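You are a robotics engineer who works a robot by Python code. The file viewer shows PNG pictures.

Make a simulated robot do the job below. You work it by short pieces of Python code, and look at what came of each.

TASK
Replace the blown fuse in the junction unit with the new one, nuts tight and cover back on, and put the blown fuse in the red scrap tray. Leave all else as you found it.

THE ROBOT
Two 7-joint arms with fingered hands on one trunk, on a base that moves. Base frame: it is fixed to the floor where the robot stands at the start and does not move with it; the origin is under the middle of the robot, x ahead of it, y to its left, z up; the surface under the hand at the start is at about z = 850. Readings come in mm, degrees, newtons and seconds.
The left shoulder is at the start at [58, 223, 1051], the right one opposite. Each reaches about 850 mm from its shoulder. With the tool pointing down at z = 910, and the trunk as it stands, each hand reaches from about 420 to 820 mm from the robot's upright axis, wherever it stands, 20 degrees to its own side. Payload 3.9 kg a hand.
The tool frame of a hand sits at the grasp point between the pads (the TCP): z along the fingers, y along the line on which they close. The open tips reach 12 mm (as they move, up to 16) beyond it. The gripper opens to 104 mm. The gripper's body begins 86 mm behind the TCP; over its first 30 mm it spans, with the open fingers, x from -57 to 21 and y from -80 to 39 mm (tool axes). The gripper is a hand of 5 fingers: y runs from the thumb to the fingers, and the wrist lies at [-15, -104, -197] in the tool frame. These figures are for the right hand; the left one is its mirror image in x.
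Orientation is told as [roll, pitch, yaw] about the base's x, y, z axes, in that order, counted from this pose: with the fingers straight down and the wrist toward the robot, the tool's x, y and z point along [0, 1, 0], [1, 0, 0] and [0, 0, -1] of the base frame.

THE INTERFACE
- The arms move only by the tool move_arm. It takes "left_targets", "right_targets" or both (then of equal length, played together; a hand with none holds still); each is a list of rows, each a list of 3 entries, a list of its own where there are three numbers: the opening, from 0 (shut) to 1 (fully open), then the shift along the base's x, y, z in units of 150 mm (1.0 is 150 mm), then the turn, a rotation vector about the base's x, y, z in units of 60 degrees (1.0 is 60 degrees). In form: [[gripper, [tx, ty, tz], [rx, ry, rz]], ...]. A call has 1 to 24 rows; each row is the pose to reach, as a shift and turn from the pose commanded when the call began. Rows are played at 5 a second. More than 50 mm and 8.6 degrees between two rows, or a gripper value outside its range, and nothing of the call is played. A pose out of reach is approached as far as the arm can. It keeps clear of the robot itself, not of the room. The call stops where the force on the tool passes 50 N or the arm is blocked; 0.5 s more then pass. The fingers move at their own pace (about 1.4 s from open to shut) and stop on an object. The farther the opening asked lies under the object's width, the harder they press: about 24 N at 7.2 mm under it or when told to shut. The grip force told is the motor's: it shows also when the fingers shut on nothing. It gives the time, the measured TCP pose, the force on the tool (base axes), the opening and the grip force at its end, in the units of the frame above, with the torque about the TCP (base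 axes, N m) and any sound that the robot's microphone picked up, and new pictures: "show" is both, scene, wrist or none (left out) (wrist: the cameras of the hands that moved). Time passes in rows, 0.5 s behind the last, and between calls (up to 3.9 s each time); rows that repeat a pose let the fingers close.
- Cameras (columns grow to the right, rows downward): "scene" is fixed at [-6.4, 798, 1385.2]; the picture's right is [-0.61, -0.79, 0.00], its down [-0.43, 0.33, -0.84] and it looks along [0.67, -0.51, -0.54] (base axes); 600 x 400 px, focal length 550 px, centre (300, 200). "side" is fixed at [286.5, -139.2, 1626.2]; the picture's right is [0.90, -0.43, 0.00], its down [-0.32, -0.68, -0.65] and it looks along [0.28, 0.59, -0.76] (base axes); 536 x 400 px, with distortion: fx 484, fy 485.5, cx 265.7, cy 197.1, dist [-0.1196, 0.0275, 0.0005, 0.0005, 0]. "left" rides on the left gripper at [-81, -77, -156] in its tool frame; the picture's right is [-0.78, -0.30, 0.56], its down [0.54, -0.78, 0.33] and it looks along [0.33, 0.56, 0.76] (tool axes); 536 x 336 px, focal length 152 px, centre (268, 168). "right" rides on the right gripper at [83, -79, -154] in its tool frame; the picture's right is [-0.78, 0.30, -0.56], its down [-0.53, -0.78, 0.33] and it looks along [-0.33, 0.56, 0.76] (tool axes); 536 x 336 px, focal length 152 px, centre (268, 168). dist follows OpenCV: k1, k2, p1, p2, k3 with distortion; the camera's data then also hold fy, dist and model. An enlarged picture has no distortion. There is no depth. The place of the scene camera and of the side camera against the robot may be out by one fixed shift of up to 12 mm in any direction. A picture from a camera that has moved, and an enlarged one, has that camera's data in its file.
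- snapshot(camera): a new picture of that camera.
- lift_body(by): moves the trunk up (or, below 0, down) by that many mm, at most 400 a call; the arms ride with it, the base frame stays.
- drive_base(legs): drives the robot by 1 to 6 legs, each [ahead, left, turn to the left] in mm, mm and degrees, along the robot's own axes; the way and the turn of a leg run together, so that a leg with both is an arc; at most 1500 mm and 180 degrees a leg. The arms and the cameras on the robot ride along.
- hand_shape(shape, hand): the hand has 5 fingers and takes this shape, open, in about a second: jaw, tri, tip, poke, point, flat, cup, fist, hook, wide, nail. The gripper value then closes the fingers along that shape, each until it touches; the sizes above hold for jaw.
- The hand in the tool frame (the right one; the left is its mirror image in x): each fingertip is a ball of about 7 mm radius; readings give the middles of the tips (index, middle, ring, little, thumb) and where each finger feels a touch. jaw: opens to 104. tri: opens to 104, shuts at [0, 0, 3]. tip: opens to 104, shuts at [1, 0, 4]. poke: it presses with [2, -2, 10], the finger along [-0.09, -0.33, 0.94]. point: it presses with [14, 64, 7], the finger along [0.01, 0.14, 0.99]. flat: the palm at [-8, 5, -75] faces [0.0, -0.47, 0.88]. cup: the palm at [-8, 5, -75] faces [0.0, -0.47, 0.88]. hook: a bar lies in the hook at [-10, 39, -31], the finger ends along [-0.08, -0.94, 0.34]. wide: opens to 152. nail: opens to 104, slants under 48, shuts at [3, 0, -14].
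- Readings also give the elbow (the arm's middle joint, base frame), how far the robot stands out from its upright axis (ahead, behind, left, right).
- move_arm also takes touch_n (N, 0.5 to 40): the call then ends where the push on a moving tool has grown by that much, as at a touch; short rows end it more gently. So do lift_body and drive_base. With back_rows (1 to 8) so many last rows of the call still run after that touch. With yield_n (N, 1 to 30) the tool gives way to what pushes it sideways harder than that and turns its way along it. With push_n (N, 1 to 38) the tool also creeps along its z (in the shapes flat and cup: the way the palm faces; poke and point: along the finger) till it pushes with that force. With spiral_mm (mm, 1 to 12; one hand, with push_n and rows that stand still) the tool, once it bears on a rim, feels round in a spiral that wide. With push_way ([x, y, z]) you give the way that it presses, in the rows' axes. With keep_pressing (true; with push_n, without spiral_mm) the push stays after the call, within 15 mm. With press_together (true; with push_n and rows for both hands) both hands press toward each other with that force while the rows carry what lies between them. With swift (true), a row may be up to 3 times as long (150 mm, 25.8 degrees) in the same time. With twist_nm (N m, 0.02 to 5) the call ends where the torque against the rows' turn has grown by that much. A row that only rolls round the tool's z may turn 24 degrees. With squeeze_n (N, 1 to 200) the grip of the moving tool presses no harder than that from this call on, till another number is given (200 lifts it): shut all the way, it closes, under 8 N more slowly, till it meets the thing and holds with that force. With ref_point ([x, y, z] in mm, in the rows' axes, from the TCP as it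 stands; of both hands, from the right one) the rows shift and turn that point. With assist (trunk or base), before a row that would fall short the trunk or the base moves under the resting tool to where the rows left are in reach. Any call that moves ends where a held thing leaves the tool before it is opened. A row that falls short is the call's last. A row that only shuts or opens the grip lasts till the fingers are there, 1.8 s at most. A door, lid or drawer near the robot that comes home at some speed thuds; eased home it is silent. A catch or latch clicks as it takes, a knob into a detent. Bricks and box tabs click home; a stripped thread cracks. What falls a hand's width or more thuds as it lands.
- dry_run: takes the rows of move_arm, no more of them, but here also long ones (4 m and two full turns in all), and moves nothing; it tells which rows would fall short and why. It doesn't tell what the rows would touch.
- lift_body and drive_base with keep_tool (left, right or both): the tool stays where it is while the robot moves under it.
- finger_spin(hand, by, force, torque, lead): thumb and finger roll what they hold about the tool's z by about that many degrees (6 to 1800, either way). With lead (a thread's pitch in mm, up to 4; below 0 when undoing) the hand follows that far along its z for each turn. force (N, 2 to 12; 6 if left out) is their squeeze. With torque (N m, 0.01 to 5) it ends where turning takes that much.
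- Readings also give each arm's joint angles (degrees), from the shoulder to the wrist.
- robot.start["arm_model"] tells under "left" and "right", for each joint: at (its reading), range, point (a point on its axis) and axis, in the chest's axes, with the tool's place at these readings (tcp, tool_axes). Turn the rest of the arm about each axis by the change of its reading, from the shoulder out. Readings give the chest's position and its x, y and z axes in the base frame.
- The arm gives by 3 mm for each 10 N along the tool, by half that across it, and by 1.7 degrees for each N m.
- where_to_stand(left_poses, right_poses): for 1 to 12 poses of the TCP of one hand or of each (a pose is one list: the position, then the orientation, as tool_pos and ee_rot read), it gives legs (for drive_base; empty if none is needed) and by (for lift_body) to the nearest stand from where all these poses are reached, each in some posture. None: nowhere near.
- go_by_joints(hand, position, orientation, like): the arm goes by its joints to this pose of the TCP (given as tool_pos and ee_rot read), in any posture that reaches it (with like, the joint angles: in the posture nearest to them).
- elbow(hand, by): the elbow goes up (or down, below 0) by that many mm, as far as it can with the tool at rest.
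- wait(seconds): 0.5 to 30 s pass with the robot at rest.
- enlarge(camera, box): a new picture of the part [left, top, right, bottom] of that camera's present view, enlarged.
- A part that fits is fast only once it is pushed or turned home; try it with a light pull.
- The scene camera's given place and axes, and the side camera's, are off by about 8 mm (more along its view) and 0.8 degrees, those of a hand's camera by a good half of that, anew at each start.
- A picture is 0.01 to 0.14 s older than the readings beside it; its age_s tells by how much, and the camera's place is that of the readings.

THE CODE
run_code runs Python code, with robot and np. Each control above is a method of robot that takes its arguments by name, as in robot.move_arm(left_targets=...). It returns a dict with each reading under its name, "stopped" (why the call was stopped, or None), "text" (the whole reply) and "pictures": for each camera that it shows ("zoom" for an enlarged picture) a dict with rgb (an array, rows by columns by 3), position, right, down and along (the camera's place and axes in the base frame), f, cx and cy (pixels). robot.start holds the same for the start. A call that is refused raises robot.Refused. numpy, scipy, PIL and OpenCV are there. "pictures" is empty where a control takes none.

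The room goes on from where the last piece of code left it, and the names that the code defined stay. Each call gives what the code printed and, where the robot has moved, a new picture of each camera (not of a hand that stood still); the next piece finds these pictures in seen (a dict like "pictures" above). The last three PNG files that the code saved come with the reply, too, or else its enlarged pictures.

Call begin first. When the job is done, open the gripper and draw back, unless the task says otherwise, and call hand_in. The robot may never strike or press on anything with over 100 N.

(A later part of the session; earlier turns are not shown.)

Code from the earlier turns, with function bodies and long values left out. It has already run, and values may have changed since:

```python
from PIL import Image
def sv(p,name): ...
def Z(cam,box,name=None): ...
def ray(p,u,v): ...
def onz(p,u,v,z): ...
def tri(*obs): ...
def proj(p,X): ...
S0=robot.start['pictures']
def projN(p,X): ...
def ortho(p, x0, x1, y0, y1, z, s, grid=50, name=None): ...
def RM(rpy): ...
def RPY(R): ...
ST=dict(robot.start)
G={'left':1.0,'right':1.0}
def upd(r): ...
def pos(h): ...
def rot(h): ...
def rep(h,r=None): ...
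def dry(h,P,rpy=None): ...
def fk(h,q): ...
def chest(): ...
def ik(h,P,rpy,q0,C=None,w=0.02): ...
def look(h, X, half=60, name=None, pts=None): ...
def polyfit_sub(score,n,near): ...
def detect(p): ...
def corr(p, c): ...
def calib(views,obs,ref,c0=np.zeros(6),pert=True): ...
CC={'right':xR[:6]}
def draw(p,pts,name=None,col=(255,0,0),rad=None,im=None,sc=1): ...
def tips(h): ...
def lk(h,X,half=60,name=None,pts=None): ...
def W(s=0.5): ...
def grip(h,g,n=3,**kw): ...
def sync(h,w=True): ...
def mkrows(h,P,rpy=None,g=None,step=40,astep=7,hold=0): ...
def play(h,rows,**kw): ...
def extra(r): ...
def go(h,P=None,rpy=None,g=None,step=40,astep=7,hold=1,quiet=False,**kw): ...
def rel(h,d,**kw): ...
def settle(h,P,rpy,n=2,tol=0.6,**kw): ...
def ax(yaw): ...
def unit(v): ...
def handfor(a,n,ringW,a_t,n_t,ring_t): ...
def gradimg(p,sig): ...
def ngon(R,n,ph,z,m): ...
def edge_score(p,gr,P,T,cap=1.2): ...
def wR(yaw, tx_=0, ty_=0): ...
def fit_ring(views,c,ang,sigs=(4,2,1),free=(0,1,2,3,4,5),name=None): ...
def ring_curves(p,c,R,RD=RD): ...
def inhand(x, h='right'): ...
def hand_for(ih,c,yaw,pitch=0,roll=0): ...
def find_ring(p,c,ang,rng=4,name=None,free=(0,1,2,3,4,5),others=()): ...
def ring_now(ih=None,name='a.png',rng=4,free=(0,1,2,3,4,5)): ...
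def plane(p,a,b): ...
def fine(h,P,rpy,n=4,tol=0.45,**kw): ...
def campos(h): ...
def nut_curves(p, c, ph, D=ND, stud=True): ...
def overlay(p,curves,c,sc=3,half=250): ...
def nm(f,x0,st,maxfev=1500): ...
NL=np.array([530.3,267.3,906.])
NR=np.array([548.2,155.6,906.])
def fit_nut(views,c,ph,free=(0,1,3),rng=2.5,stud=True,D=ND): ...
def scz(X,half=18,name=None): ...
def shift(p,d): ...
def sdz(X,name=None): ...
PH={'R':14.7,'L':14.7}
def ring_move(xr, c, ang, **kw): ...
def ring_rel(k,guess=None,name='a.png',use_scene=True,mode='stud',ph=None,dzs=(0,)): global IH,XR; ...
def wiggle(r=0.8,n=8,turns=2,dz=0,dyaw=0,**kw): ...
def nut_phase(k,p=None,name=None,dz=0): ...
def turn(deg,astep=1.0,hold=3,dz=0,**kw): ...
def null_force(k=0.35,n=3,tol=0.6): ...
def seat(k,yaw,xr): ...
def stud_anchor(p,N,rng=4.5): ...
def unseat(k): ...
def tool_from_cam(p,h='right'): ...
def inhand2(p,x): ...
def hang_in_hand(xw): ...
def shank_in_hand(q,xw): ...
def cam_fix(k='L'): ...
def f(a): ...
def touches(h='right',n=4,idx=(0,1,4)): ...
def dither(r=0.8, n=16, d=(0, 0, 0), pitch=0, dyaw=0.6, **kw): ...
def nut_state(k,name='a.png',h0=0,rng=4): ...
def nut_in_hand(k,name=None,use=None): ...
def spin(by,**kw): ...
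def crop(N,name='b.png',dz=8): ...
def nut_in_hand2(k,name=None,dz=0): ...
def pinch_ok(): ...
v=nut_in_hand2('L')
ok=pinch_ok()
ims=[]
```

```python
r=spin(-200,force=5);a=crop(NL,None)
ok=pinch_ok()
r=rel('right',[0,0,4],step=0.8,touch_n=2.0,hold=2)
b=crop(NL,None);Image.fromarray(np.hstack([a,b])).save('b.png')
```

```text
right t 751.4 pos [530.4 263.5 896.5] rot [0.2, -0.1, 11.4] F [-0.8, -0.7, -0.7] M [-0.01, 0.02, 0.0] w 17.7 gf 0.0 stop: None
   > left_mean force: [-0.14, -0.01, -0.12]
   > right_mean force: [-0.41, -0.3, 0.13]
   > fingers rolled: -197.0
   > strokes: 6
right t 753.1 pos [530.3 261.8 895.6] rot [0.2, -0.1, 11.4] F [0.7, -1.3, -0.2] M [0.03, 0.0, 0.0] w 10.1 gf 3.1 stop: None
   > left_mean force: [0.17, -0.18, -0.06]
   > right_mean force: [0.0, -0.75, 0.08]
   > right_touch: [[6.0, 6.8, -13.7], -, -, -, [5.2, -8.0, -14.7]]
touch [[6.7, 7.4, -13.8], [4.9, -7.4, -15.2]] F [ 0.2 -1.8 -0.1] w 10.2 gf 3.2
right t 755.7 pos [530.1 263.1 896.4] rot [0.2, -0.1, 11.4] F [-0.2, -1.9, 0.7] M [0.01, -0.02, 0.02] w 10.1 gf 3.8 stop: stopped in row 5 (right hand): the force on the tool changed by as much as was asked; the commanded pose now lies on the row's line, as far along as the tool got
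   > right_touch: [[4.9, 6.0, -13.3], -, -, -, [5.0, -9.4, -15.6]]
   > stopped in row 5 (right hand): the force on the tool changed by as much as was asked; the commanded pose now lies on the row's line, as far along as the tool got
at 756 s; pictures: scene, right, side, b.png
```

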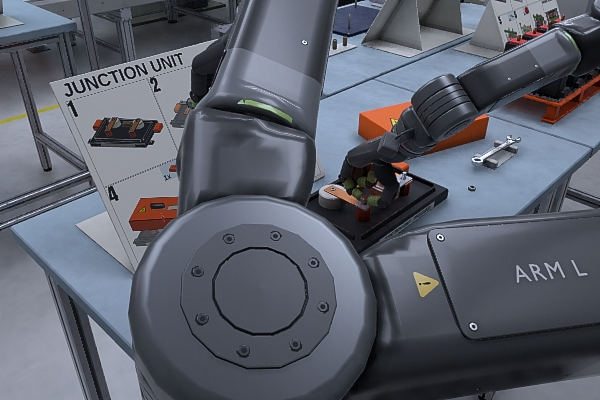

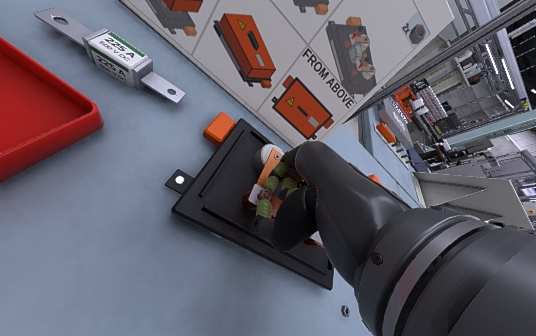

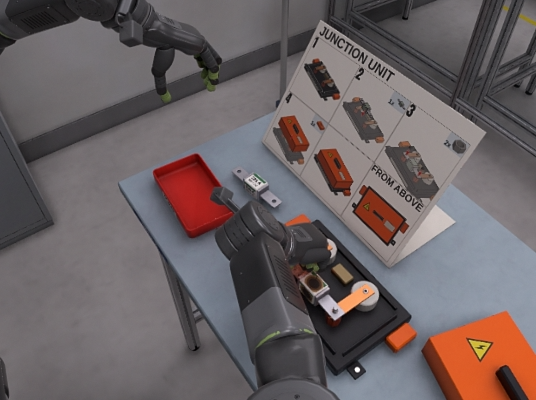

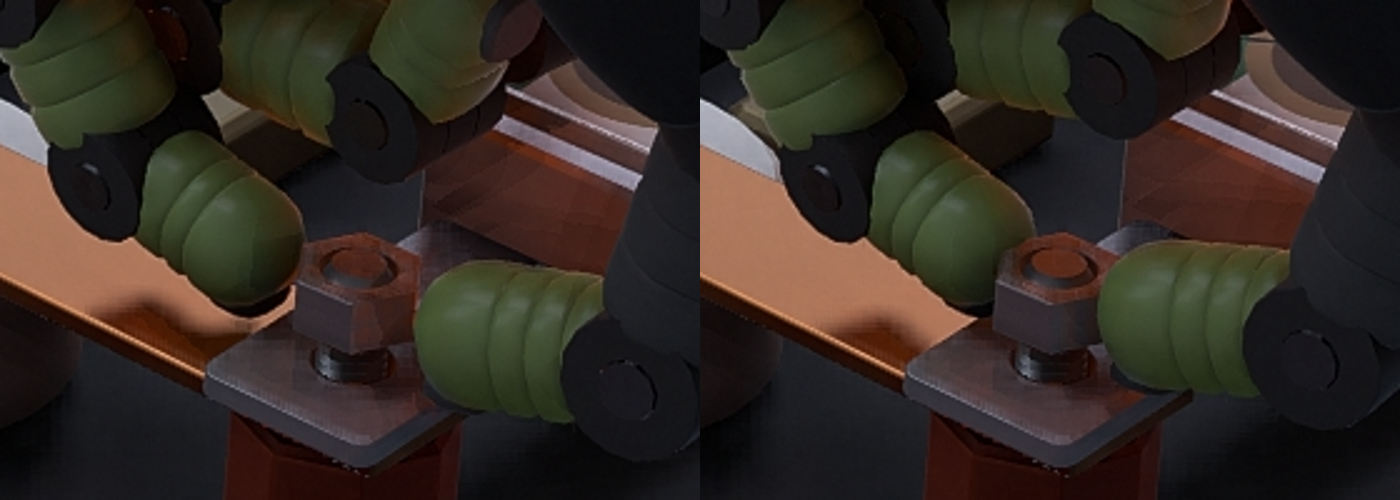

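```python
grip('right',0.18,n=2)
rel('right',[-0.3,1.8,0.3],hold=2,quiet=True)
ok=pinch_ok()
r=spin(-400,force=5,lead=-1.5)
crop(NL,'b.png',dz=12);lk('right',NL+[0,0,12],half=16,name='a.png');print(ST['right_fingertips'])
```

```text
right t 757.3 pos [530.4 263.1 896.1] rot [0.2, -0.1, 11.4] F [0.6, 0.0, -0.3] M [0.0, 0.0, 0.03] w 18.2 gf 0.1 stop: None
   > left_mean force: [0.0, -0.2, 0.05]
   > right_mean force: [-0.08, -1.12, 0.02]
right t 759.8 pos [529.4 267.1 897.3] rot [0.2, -0.1, 11.4] F [-0.2, 1.3, -0.7] M [-0.02, 0.0, 0.01] w 9.7 gf 2.8 stop: None
   > left_mean force: [0.08, -0.09, 0.0]
   > right_mean force: [-0.92, 0.58, -0.18]
   > right_touch: [[1.5, 6.3, -13.3], -, -, -, [1.7, -8.7, -14.6]]
touch [[1.8, 5.6, -13.9], [1.5, -9.4, -15.4]] F [-1.3  0.9 -0.1] w 9.8 gf 3.0
right t 792.1 pos [527.  270.  904.7] rot [-0.7, 0.2, 32.0] F [-1.7, 1.0, -0.5] M [0.02, -0.01, -0.01] w 4.3 gf 2.9 stop: it has come off its thread and is still held
   > right_touch: [[-0.6, 3.9, -9.9], -, -, -, [-0.2, -5.6, -10.2]]
   > fingers rolled: -200.0
   > strokes: 3
[[5.4, 9.7, -12.9], [-9.2, -3.0, -53.5], [-24.8, -5.5, -60.8], [-36.1, -6.9, -66.2], [3.0, -11.3, -14.6]]
at 792 s; pictures: scene, right, side, b.png, a.png
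```

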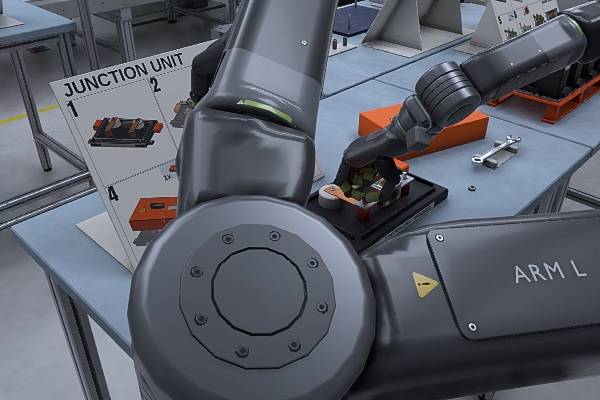

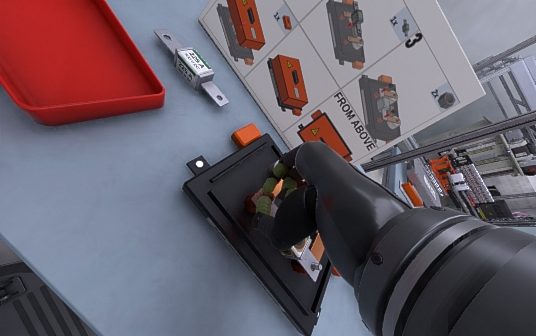

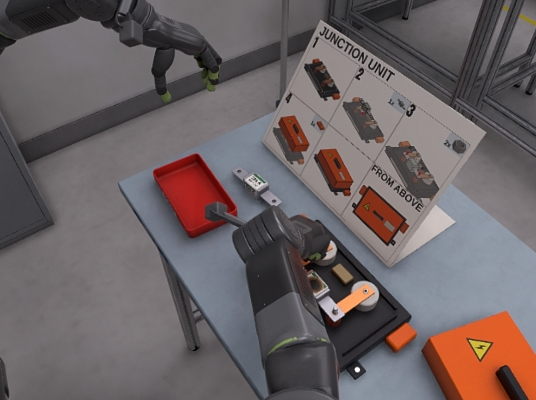

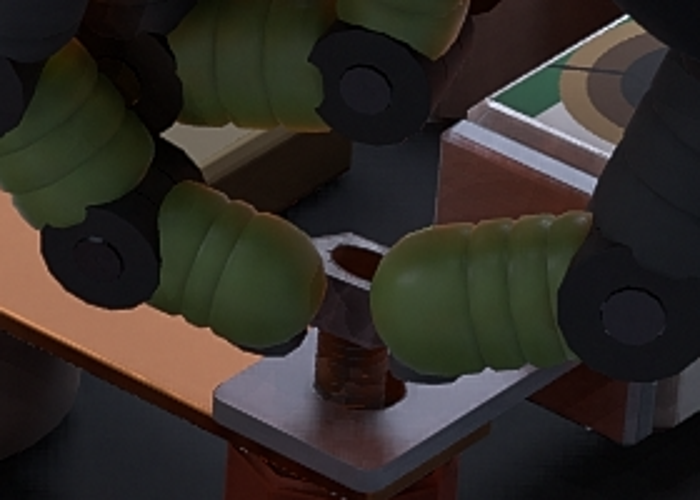

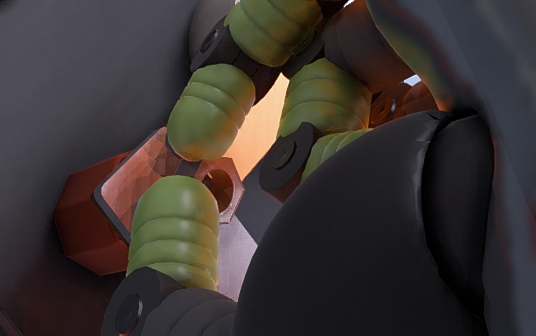

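```python
G['right']=0.0
r=rel('right',[-0.3,0.2,-4.5],step=0.8,touch_n=3.0,hold=2)
a=crop(NL,None,dz=12)
r=play('right',[[g,[0,0,0],[0,0,0]] for g in (0.11,0.11,0.11)]);b=crop(NL,None,dz=12)
r=play('right',[[g,[0,0,0],[0,0,0]] for g in (0.21,0.21,0.21)]);c=crop(NL,None,dz=12)
Image.fromarray(np.hstack([a[:,100:600],b[:,100:600],c[:,100:600]])).save('b.png');lk('right',NL+[0,0,8],half=16,name='a.png');
```

```text
right t 794.3 pos [526.9 271.4 899.9] rot [-0.7, 0.1, 32.2] F [-2.4, 1.7, 0.4] M [-0.04, -0.01, -0.02] w 4.4 gf 4.0 stop: None
   > left_mean force: [-0.08, -0.01, -0.19]
   > right_mean force: [-1.84, 1.73, 0.23]
   > right_touch: [[1.4, 4.4, -13.3], -, -, -, [-0.5, -5.6, -9.7]]
at 797 s; pictures: scene, right, side, b.png, a.png
```

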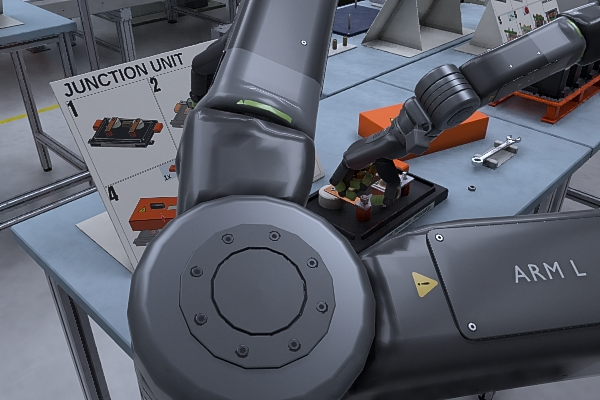

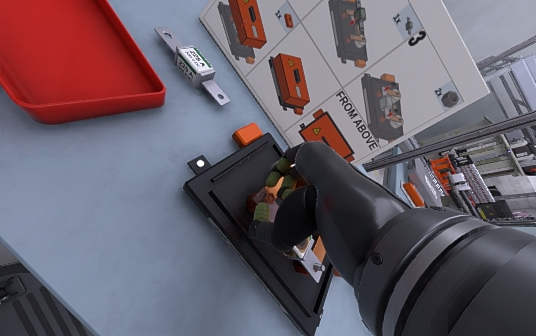

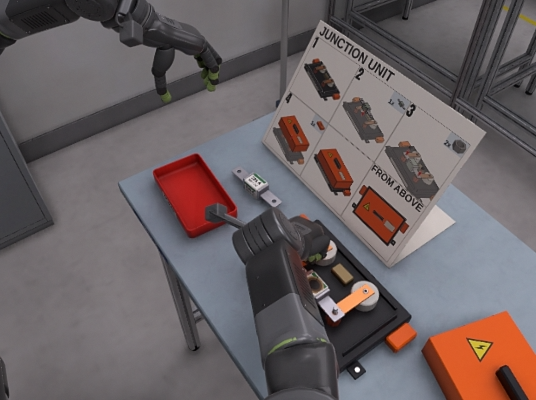

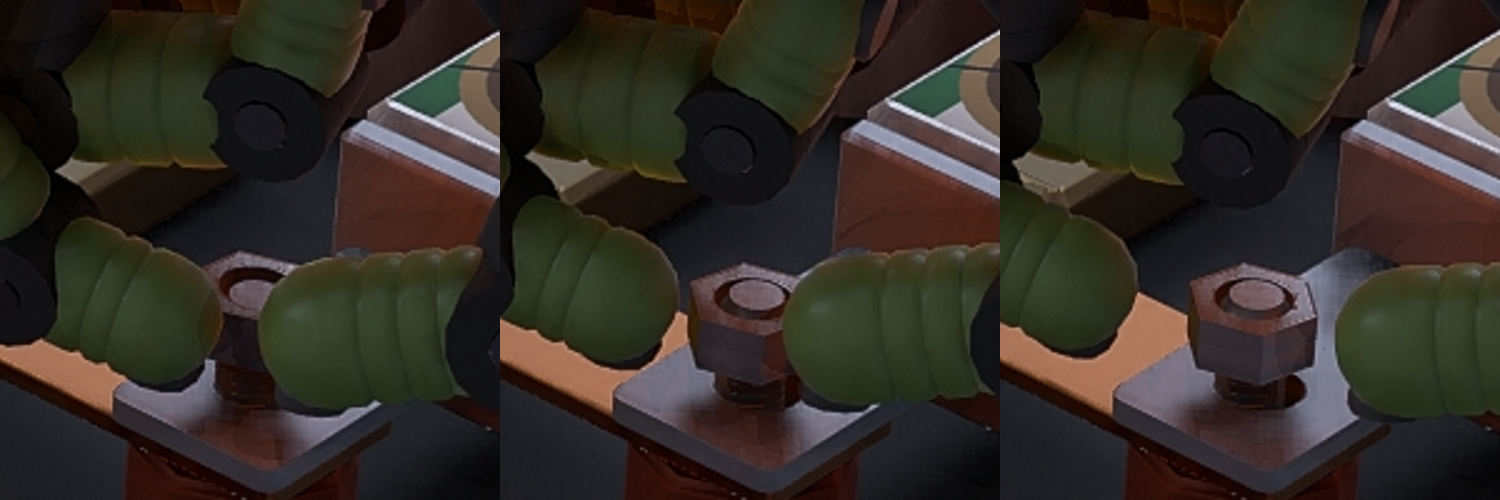

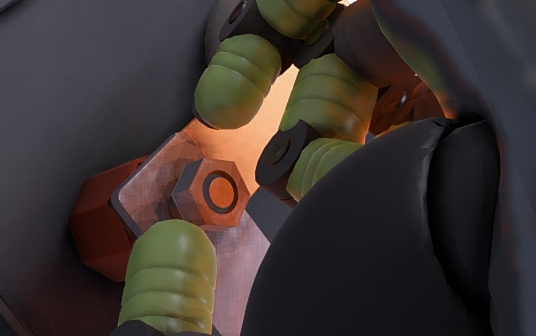

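```python
sync('right');PH['L']=30
v=nut_in_hand2('L','a.png',dz=6.0)
```

```text
seat top in hand [-4.7  1.3 -4.9] off [ 0.2 -1. ] ph 53 sc 0.61 by reading [-3.9  2.2 -5.1]
at 797 s; pictures: scene, side, a.png
```

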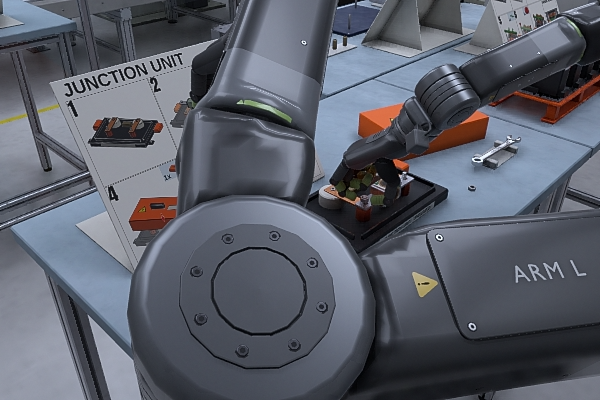

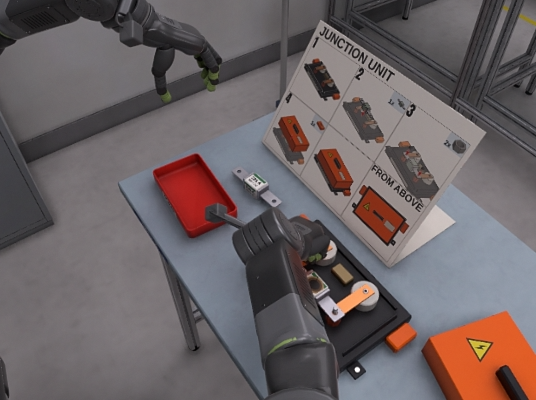

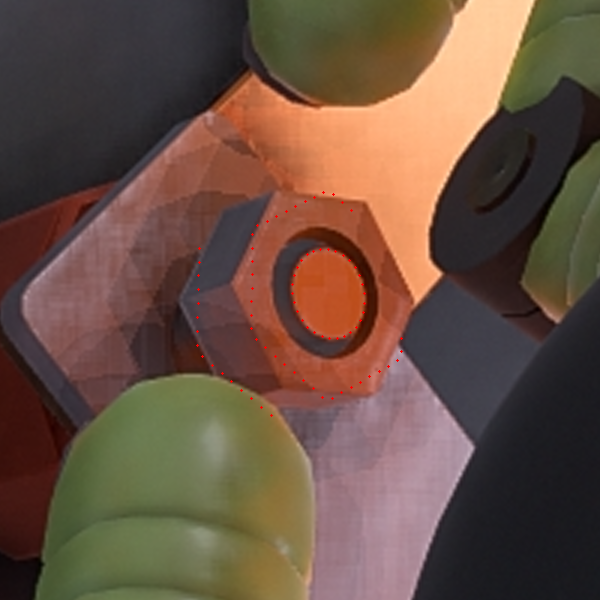

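```python
p=lk('right',NL+[0,0,3],half=16);q=shift(p,np.array([0.2,-1.0,0]));u0,v0=(proj(q,NL+[0,0,3])*3).astype(int)
C=np.array([onz(q,(u0-300+a)/3-.5,(v0-300+b)/3-.5,912) for a,b in [(275,190),(365,200),(413,310),(373,395),(278,392),(232,282)]]);c=C.mean(0)
angs=np.degrees(np.arctan2(*(C-c)[:,[1,0]].T));print(c,angs%60);ph=np.degrees(np.angle(np.exp(6j*np.radians(angs)).mean()))/6%60;print(ph)
PH['L']=ph;yw=ph-30
Nw=pos('right')+rot('right')@((v+rot('right').T@(NL-pos('right')))/2)
Rn=RM([0,0,yw]);go('right',Nw-Rn@[3.3,0.3,-9.7],Rn,step=3,astep=4,hold=2,touch_n=4);W()
p=lk('right',NL+[0,0,3],half=16);off,s=stud_anchor(p,NL,3);Pt,Rt=tool_from_cam(shift(p,off));v=Rt.T@(NL-Pt);print(v,off,s)
crop(NL,'b.png',dz=8);draw(shift(p,off),[NL+[0,0,6.1]],'a.png',rad=3,sc=2);
```

```text
[530.1 267.5 912. ] [24.7 26.3 22.  26.  25.1 24.3]
24.733945588200992
right t 800.0 pos [528.9 263.2 897.1] rot [0.2, -0.1, -5.0] F [-0.6, -0.2, 0.3] M [-0.01, 0.0, -0.01] w 22.8 gf 0.1 stop: None
   > left_mean force: [0.23, 0.02, -0.38]
   > right_mean force: [-0.04, -0.05, 0.33]
[  1.7   0.2 -10.1] [ 0.6 -1.   0. ] 0.8939820249759909
at 801 s; pictures: scene, right, side, b.png, a.png
```

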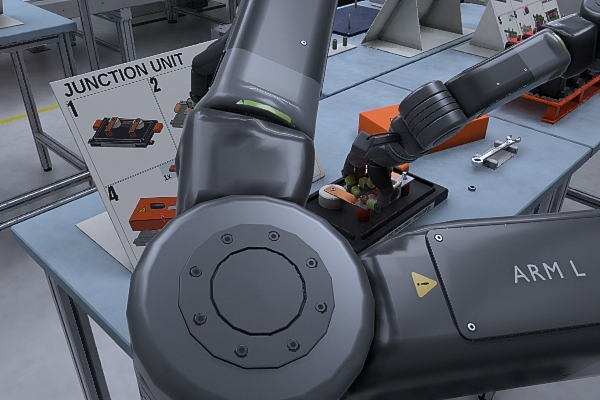

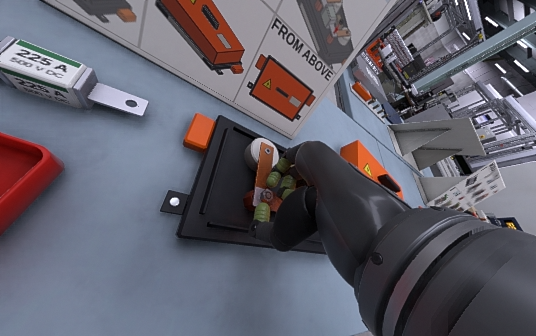

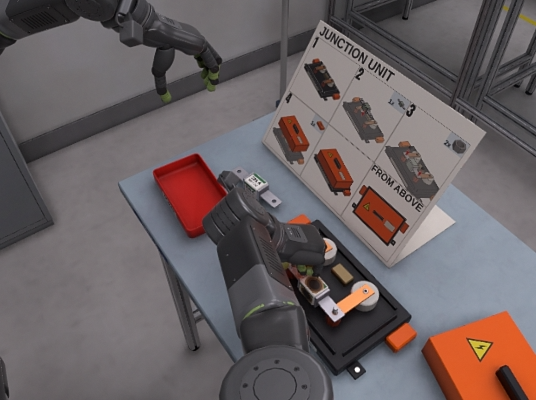

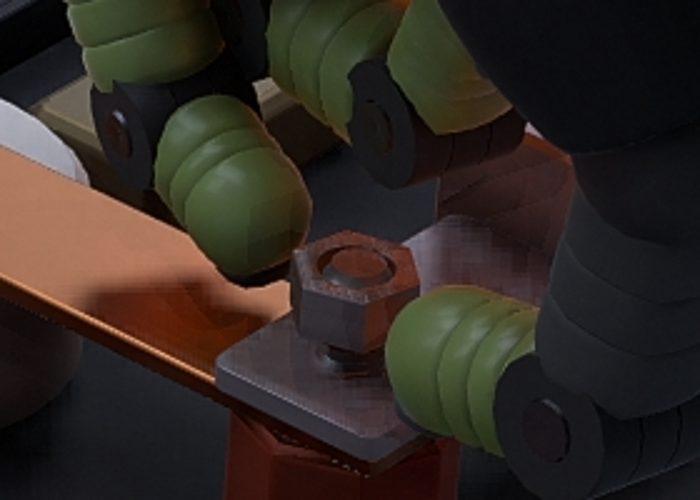

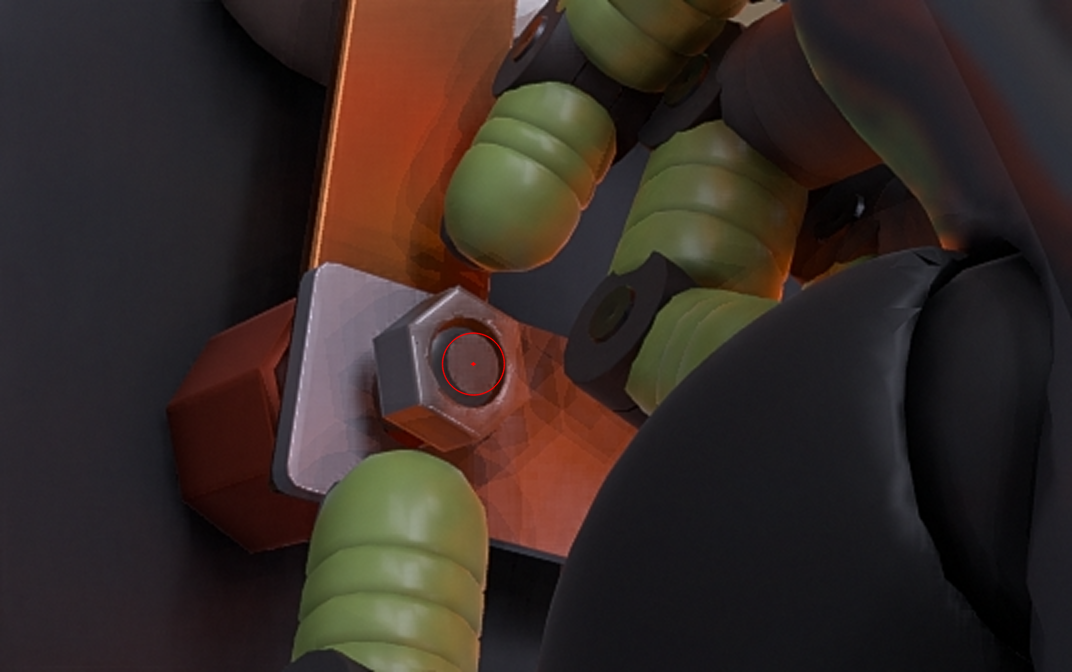

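```python
rel('right',rot('right')@[-1.3,0,0],hold=2,quiet=True)
ok=pinch_ok()
t=ST['right_touch'];cx=(t[0][0]+t[4][0])/2
ARM=np.array([3.0,-1.0,0])
if ok and abs(cx-3)<1.6:
    turn(25,astep=4,hold=2,touch_n=4)
    touches(n=1,idx=(0,4))
    r=rel('right',[0,0,4],step=0.8,touch_n=2.2,hold=2)
crop(NL,'b.png',dz=10);lk('right',NL+[0,0,10],half=16,name='a.png');
```

```text
right t 803.2 pos [529.4 263.  897.1] rot [0.1, 0.0, -5.4] F [-1.9, -0.2, 0.7] M [-0.01, -0.09, 0.01] w 9.1 gf 3.8 stop: None
   > left_mean force: [-0.03, 0.09, -0.07]
   > right_mean force: [-0.14, 0.01, -0.28]
   > right_touch: [[3.5, 4.6, -13.6], -, -, -, [3.3, -8.1, -14.8]]
touch [[3.0, 5.1, -14.0], [2.7, -8.4, -15.4]] F [-0.8 -0.3  0.2] w 9.1 gf 4.3
yaw 19.4 F tool [0.2 0.7 0.3] Mz -0.01 torque -0.01 w 9.1 gf 3.9 tipsy [[10.4, -14.1], [-3.3, -54.8], [-14.1, -14.7]]  
touch [[4.1, 5.2, -13.8], [3.2, -8.2, -15.5]] F [0.1 0.2 0.1] w 9.1 gf 4.2
right t 808.4 pos [530.9 263.4 900.5] rot [-0.2, -0.1, 19.4] F [-0.4, -0.4, 1.2] M [0.04, -0.02, -0.02] w 9.1 gf 4.0 stop: None
   > left_mean force: [-0.35, -0.01, -0.41]
   > right_mean force: [0.21, -0.24, -0.12]
   > right_touch: [[2.8, 4.5, -14.4], -, -, -, [3.5, -8.1, -15.5]]
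at 808 s; pictures: scene, right, side, b.png, a.png
```

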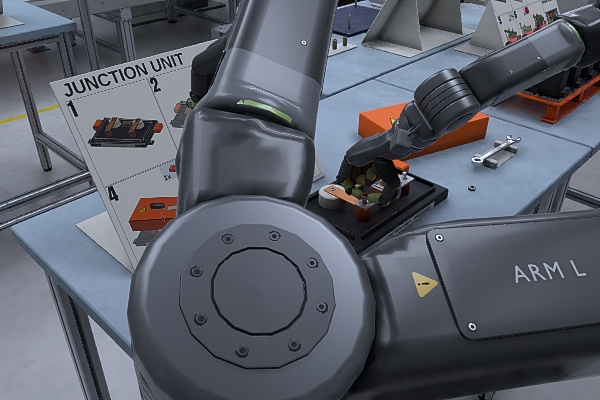

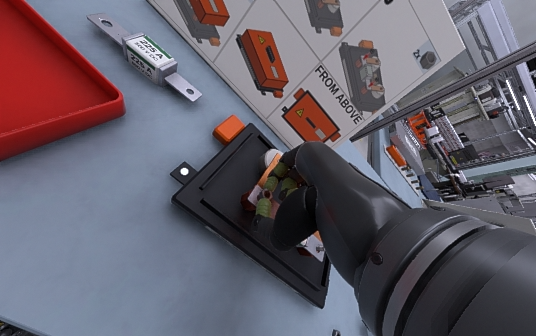

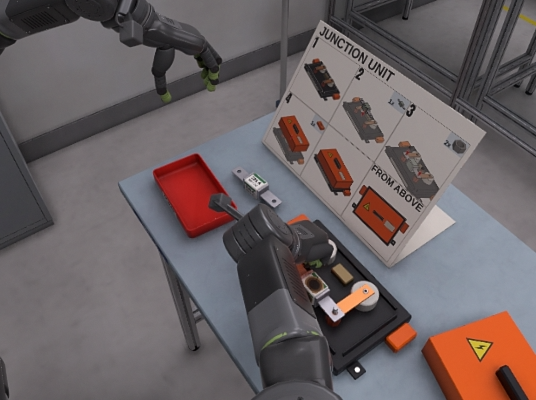

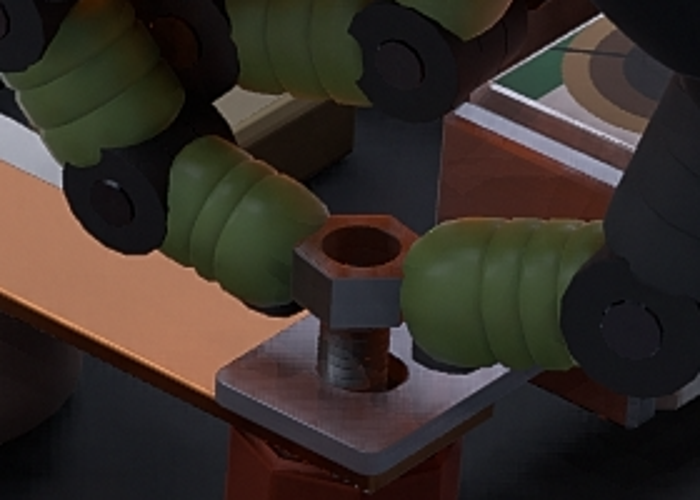

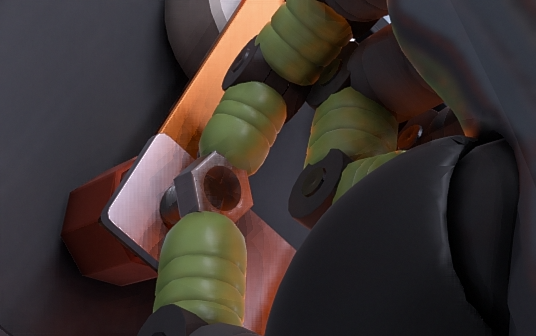

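```python
r=rel('right',[0,0,6],step=1.2,touch_n=2.5,hold=1)
if not r['stopped']:
    rel('right',[0,0,45],step=8,quiet=True)
    go('right',[500,30,945],[0,0,9],step=20,astep=4,quiet=True)
    go('right',[475,-28,858],[0,0,9],step=15,hold=1,quiet=True)
    go('right',[475,-28,838],None,step=1.5,touch_n=2,hold=1);W();rep('right');extra(ST)
    PB=pos('right')+rot('right')@[3,-1,-10];a=crop(PB,None,dz=3)
    if ST.get('right_touch') and ST['right_grip_width']>5:
        r=play('right',[[g,[0,0,0],[0,0,0]] for g in (0.16,0.16,0.16,0.25,0.25,0.25)])
        rel('right',[0,0,30],step=6,hold=2);W()
    b=crop(PB,None,dz=3);Image.fromarray(np.hstack([a,b])).save('b.png')
    pb=lk('right',PB,half=16,name='a.png')
```

```text
right t 809.8 pos [530.6 262.8 906.1] rot [-0.2, -0.2, 19.4] F [0.1, -0.6, -0.8] M [0.0, 0.0, 0.0] w 9.1 gf 4.3 stop: None
   > right_touch: [[3.1, 5.1, -13.2], -, -, -, [3.1, -7.8, -15.2]]
right t 819.4 pos [474.1 -27.1 841.9] rot [0.1, 0.0, 8.8] F [-0.5, 1.0, -0.3] M [-0.02, -0.03, -0.02] w 9.2 gf 3.9 stop: stopped in row 13 (right hand): the force on the tool changed by as much as was asked; the commanded pose now lies on the row's line, as far along as the tool got
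   > right_touch: [[4.5, 6.6, -12.3], -, -, -, [3.0, -7.8, -14.8]]
   > stopped in row 13 (right hand): the force on the tool changed by as much as was asked; the commanded pose now lies on the row's line, as far along as the tool got
right t 819.9 pos [473.7 -27.6 843.2] rot [0.1, 0.0, 8.8] F [-0.4, -0.1, -0.8] M [-0.03, 0.01, 0.02] w 9.2 gf 3.7 stop: None
   > left_mean force: [0.25, 0.23, -0.19]
   > right_mean force: [-0.35, 0.08, 0.78]
   > right_touch: [[2.6, 4.6, -14.0], -, -, -, [3.1, -8.1, -15.1]]
right t 823.6 pos [476.2 -28.  873.9] rot [0.1, 0.0, 8.8] F [-0.6, 0.2, -1.2] M [-0.02, -0.04, 0.0] w 26.3 gf 0.1 stop: None
   > left_mean force: [0.07, 0.19, 0.28]
   > right_mean force: [0.3, 0.5, -0.13]
at 824 s; pictures: scene, right, side, b.png, a.png
```

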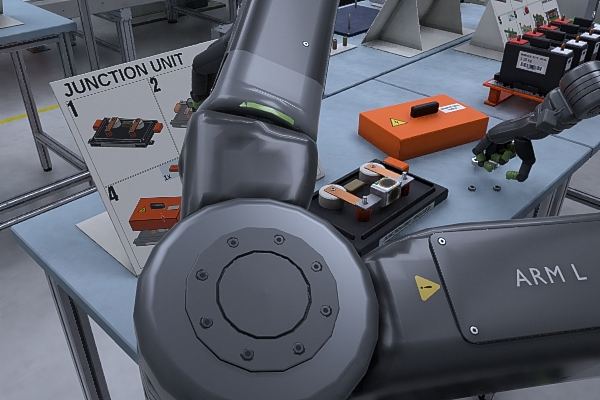

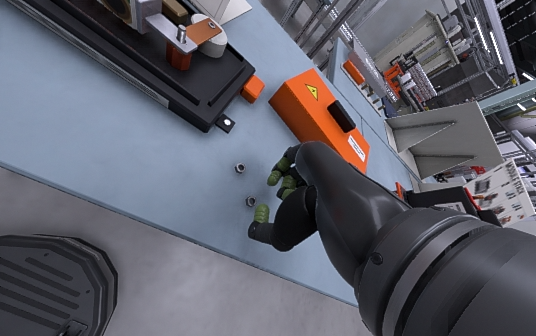

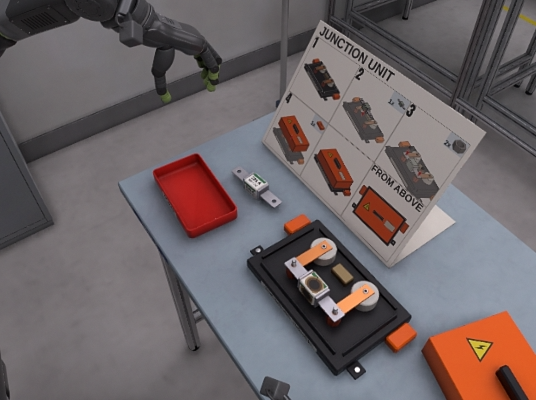

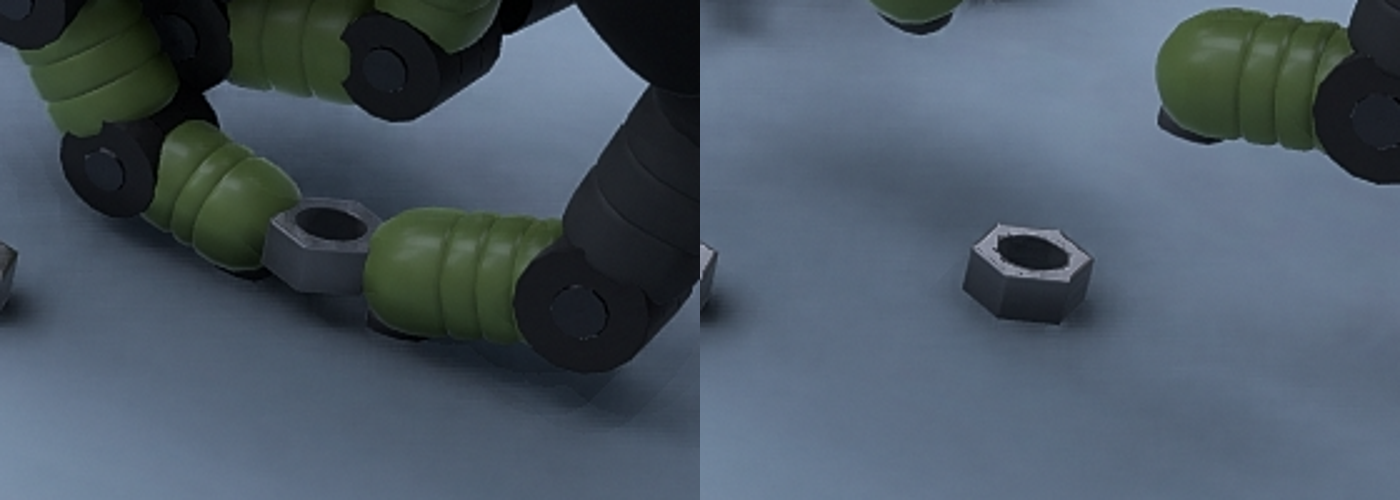

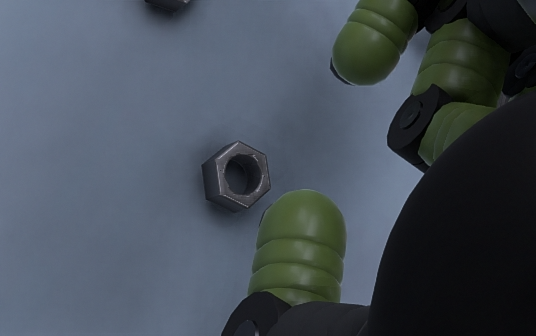

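```python
PB_pos=onz(pb,243,174,856.5);print(PB_pos)
rel('right',[0,0,110],step=25,quiet=True)
go('right',[500,-60,1000],[0,0,5],quiet=True)
sync('left');q=np.array(ST['left_joint angles'])
for P,rp in [([539,211,990],[0,0,9.3]),([539,211,905],[0,0,9.3]),([445,517,890],[0,0,9]),([565,478,875],[0,0,12])]:
    print(P,*ik('left',P,rp,q));dry('left',P,rp)
sd=Z('side',[215,150,305,217],'a.png')
```

```text
[475.2 -25.6 856.5]
[539, 211, 990] [ 98.6  17.6 -97.5  93.3  58.9 -81.9  89.1] 0.0013395276336790195 33.13578765517899 [ 336.5  494.5 1216.4]
every row is in reach
left fingertips at the last pose, as now bent (base frame): [[577.0, 210.0, 987.0], [575.0, 227.0, 987.0], [572.0, 243.0, 990.0], [572.0, 258.0, 1002.0], [500.0, 204.0, 987.0]]
[539, 211, 905] [ 84.   17.4 -93.8  91.5  45.  -81.7  88.9] 0.0014209062465097514 33.337105085377274 [ 335.4  493.6 1136.5]
every row is in reach
left fingertips at the last pose, as now bent (base frame): [[577.0, 210.0, 902.0], [575.0, 227.0, 902.0], [572.0, 243.0, 905.0], [572.0, 258.0, 917.0], [500.0, 204.0, 902.0]]
[445, 517, 890] [ 53.1  71.9 -64.2 120.5  41.8 -66.6  63.6] 0.001637453331903365 23.482119939930413 [ 118.1  720.6 1114.4]
every row is in reach
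left fingertips at the last pose, as now bent (base frame): [[483.0, 516.0, 887.0], [481.0, 533.0, 887.0], [479.0, 549.0, 890.0], [478.0, 564.0, 902.0], [406.0, 510.0, 887.0]]
[565, 478, 875] [ 65.   50.8 -71.6  94.7  41.6 -67.5  60.4] 0.0005515112724051024 47.45630340858929 [ 220.6  656.7 1087.1]
every row is in reach
left fingertips at the last pose, as now bent (base frame): [[603.0, 479.0, 872.0], [600.0, 496.0, 872.0], [597.0, 512.0, 875.0], [596.0, 527.0, 887.0], [526.0, 469.0, 872.0]]
at 827 s; pictures: scene, right, side, a.png
```

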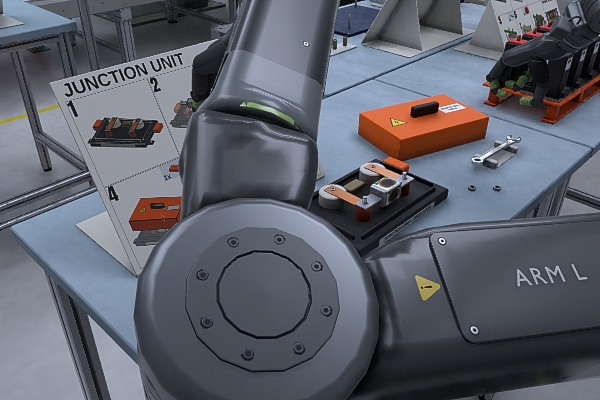

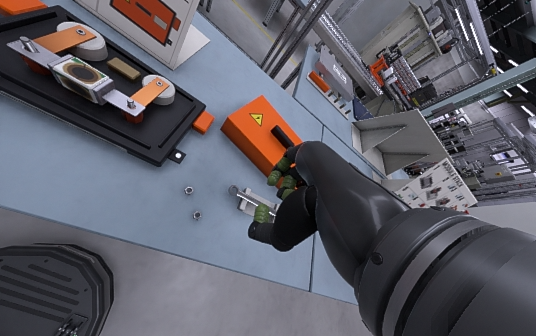

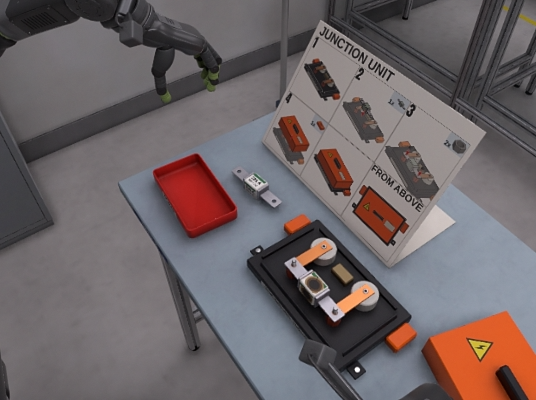

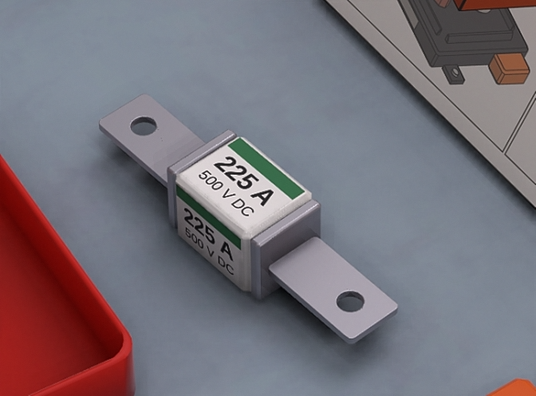

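```python
r=upd(robot.hand_shape(shape='tri',hand='left'));G['left']=1.0
go('left',[500,330,1030],[0,0,9.3],g=0.55,quiet=True)
go('left',[532,262,975],[0,0,9.3],hold=2,step=20);W()
VL=[lk('left',[539,211,905],half=62)]
go('left',[539,215,950],[0,0,9.3],hold=2,step=20);W();print(ST['left_joint angles'])
VL.append(lk('left',[539,211,905],half=55))
Image.fromarray(np.hstack([draw(v,[NL+[0,0,6.1],NR+[0,0,6.1]]) for v in VL])).save('a.png')
pz=lk('left',NR,half=16);off,s=stud_anchor(pz,NR,7);print(off,s);draw(shift(pz,off),[NR+[0,0,6.1]],'b.png',rad=3)
lk('right',[539,211,905],half=75,name='c.png');
```

```text
left t 832.2 pos [532.5 261.3 975.4] rot [-0.2, -0.1, 9.5] F [0.4, -0.6, 0.0] M [-0.01, -0.02, -0.03] w 57.0 gf 0.1 stop: None
   > left_mean force: [-0.04, -0.07, -0.15]
   > right_mean force: [0.09, -0.03, 0.03]
left t 833.9 pos [540.  213.8 949.9] rot [-0.2, -0.1, 9.5] F [-0.3, -0.5, -0.4] M [0.03, -0.02, 0.02] w 57.0 gf 0.0 stop: None
   > left_mean force: [0.01, -0.49, -0.1]
   > right_mean force: [-0.19, 0.3, 0.07]
[87.9, 18.6, -90.8, 94.0, 49.0, -85.3, 87.2]
[-1.5  1.4  0. ] 1.2418509085837783
at 834 s; pictures: scene, left, side, a.png, b.png, c.png
```

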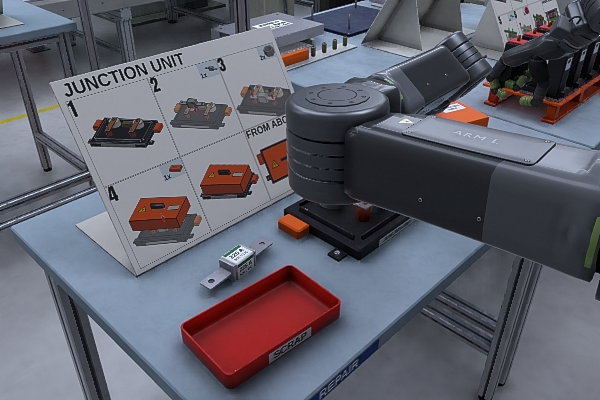

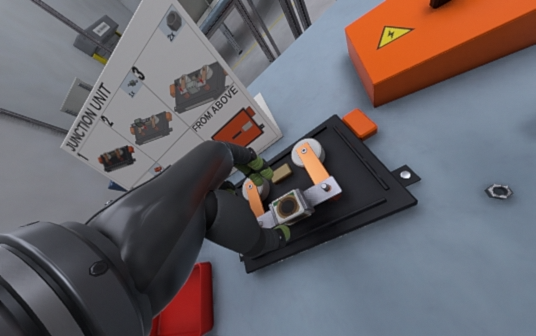

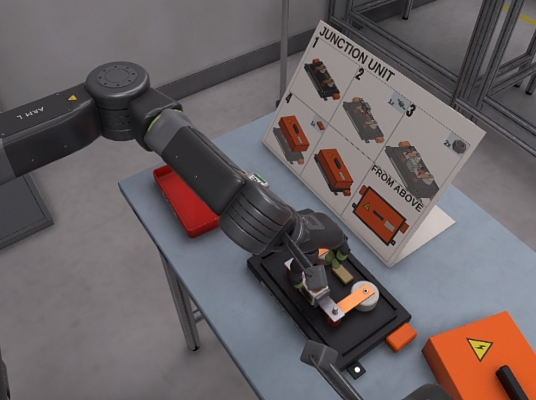

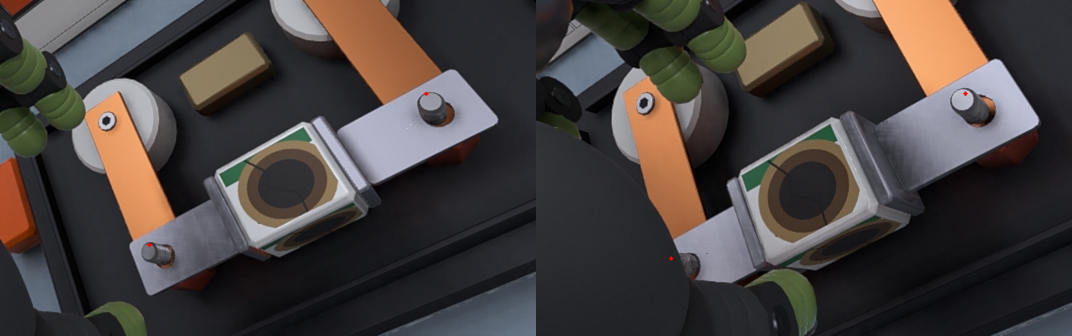

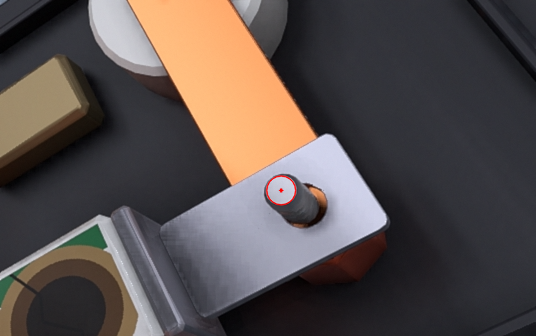

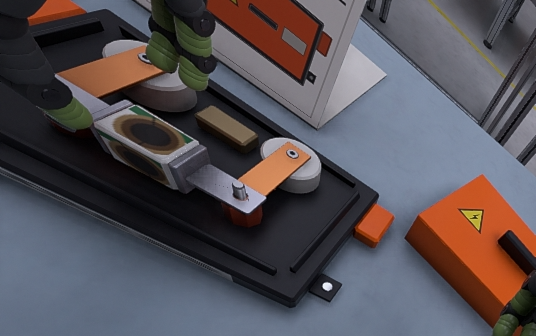

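```python
sync('left',False)
go('left',[537.8,211.2,925],[0,0,9.3],step=8,quiet=True,g=0.5)
go('left',[537.8,211.2,907.5],[0,0,9.3],step=4,touch_n=4,hold=2);W();rep('left')
grip('left',0.0,n=4,squeeze_n=10);print(ST['left_fingertips'])
a=lk('left',[540,190,905],half=45)
r=rel('left',[0,0,6],step=1.5,touch_n=6,hold=2)
b=lk('left',[540,190,905],half=45);Image.fromarray(np.hstack([a['rgb'],b['rgb']])).save('a.png')
lk('right',[539,211,905],half=65,name='c.png');
```

```text
left t 837.0 pos [535.4 211.4 908.2] rot [-0.1, 0.0, 9.4] F [0.9, -0.5, -0.1] M [-0.02, 0.01, 0.01] w 51.3 gf 0.0 stop: None
   > left_mean force: [-0.04, -0.08, 0.44]
   > right_mean force: [-0.15, 0.24, 0.01]
left t 837.5 pos [535.3 211.3 908.4] rot [-0.2, 0.0, 9.4] F [-0.4, -0.7, -0.2] M [-0.01, 0.01, 0.01] w 51.3 gf 0.0 stop: None
left t 840.0 pos [535.8 211.5 908.2] rot [-0.2, -0.1, 9.4] F [1.5, 0.2, 0.2] M [-0.02, 0.0, -0.02] w 28.4 gf 10.1 stop: None
   > left_mean force: [0.82, 0.25, 0.09]
   > left_touch: [[-9.3, 15.1, 3.5], [9.2, 15.5, 4.3], -, -, [0.7, -16.5, 2.4]]
   > right_mean force: [-0.14, 0.18, -0.16]
[[-9.7, 20.7, 4.0], [9.1, 19.7, 3.6], [24.8, -5.6, -63.8], [37.1, -5.6, -69.6], [0.0, -22.2, 3.7]]
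left t 841.4 pos [535.8 211.9 913.7] rot [-0.2, -0.1, 9.4] F [3.2, -0.2, -1.8] M [-0.01, 0.01, 0.0] w 28.0 gf 9.9 stop: None
   > left_mean force: [2.04, -0.36, -1.98]
   > left_touch: [[-7.9, 15.5, 4.6], [9.3, 14.7, 4.4], -, -, [0.4, -16.4, 3.2]]
   > right_mean force: [0.1, 0.22, -0.25]
at 841 s; pictures: scene, left, side, a.png, c.png
```

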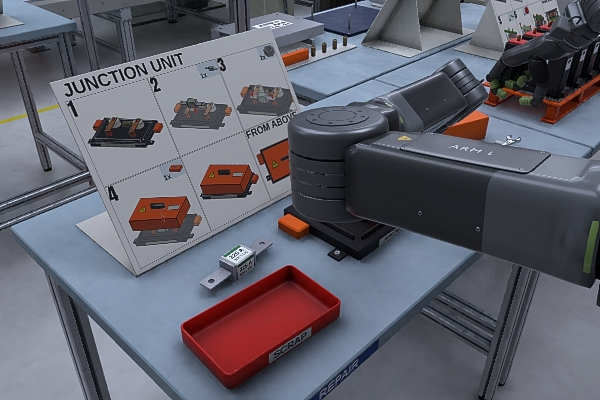

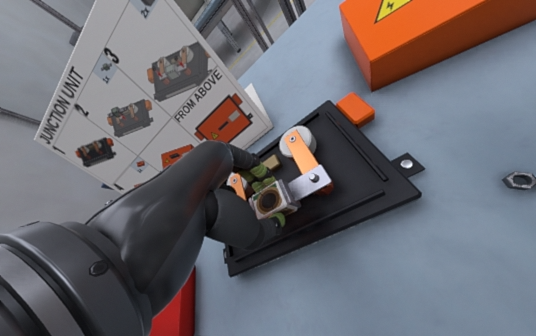

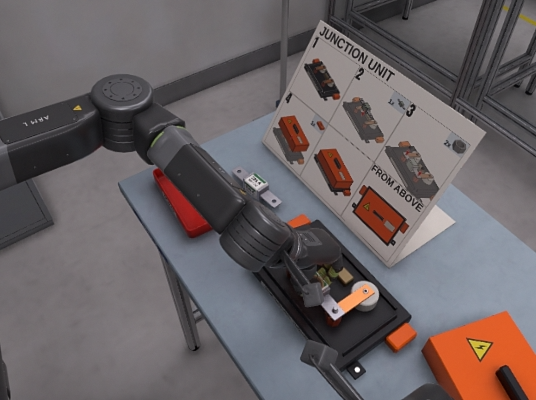

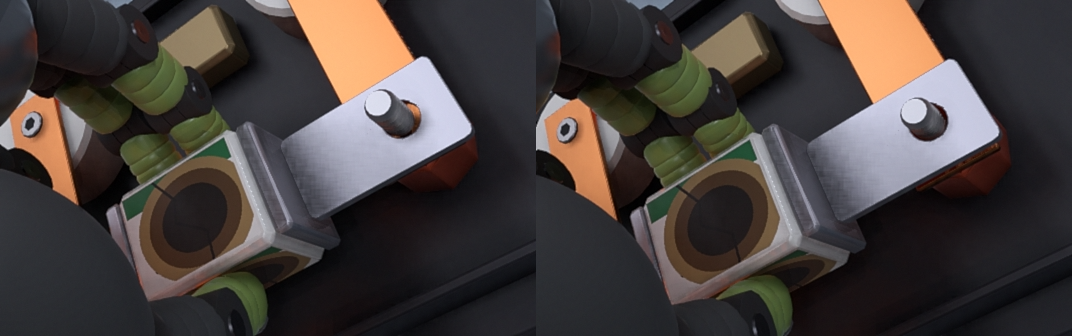

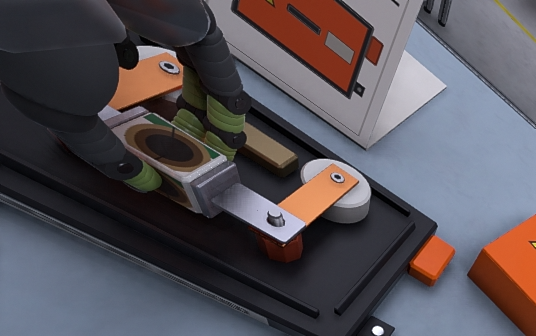

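```python
rel('left',[1.2,0,1],hold=1,quiet=True)
r=rel('left',[0,0,12],step=2,touch_n=6,hold=2)
if not r['stopped']: r=rel('left',[0,0,60],step=12,hold=1)
sc=corr(S0['scene'],CC['scene']);sd=corr(S0['side'],CC['side'])
TR=[]
for a,b in [((181,324),(153,171)),((291,264),(237,210)),((341,300),(191,233)),((228,380),(153,171))]: pass
for a,b in [((181,324),(199,152)),((291,264),(238,210)),((341,300),(191,234)),((228,380),(152,171))]:
    X,e=tri((sc,*a),(sd,*b));TR.append(X);print(X,e)
TRC=np.mean(TR,0);print(TRC,np.degrees(np.arctan2(TR[1][0]-TR[0][0],TR[0][1]-TR[1][1])))
lk('right',[539,211,905],half=75,name='c.png');
```

```text
left t 843.8 pos [536.9 211.4 927.5] rot [-0.2, -0.1, 9.5] F [-1.0, 0.1, -1.0] M [-0.01, 0.01, -0.02] w 27.6 gf 10.4 stop: None
   > left_mean force: [-0.1, -0.38, -1.43]
   > left_touch: [[-9.2, 14.1, 4.3], [9.0, 14.8, 4.1], -, -, [-1.0, -17.4, 3.0]]
   > right_mean force: [0.05, 0.35, -0.38]
left t 845.5 pos [537.4 211.1 986.8] rot [-0.1, -0.1, 9.5] F [0.5, 0.2, -1.7] M [-0.02, 0.03, -0.01] w 28.4 gf 10.3 stop: None
   > left_touch: [[-7.9, 14.7, 3.8], [8.5, 14.9, 4.1], -, -, [0.2, -16.9, 2.7]]
[482.  623.8 880.9] [2.2, 2.2]
[496.6 439.3 878.3] [0.3, 0.3]
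[394.6 427.8 875.3] [1.9, 1.9]
[372.4 618.9 876.8] [1.1, 1.1]
[436.4 527.5 877.8] 4.522564971399335
at 846 s; pictures: scene, left, side, c.png
```

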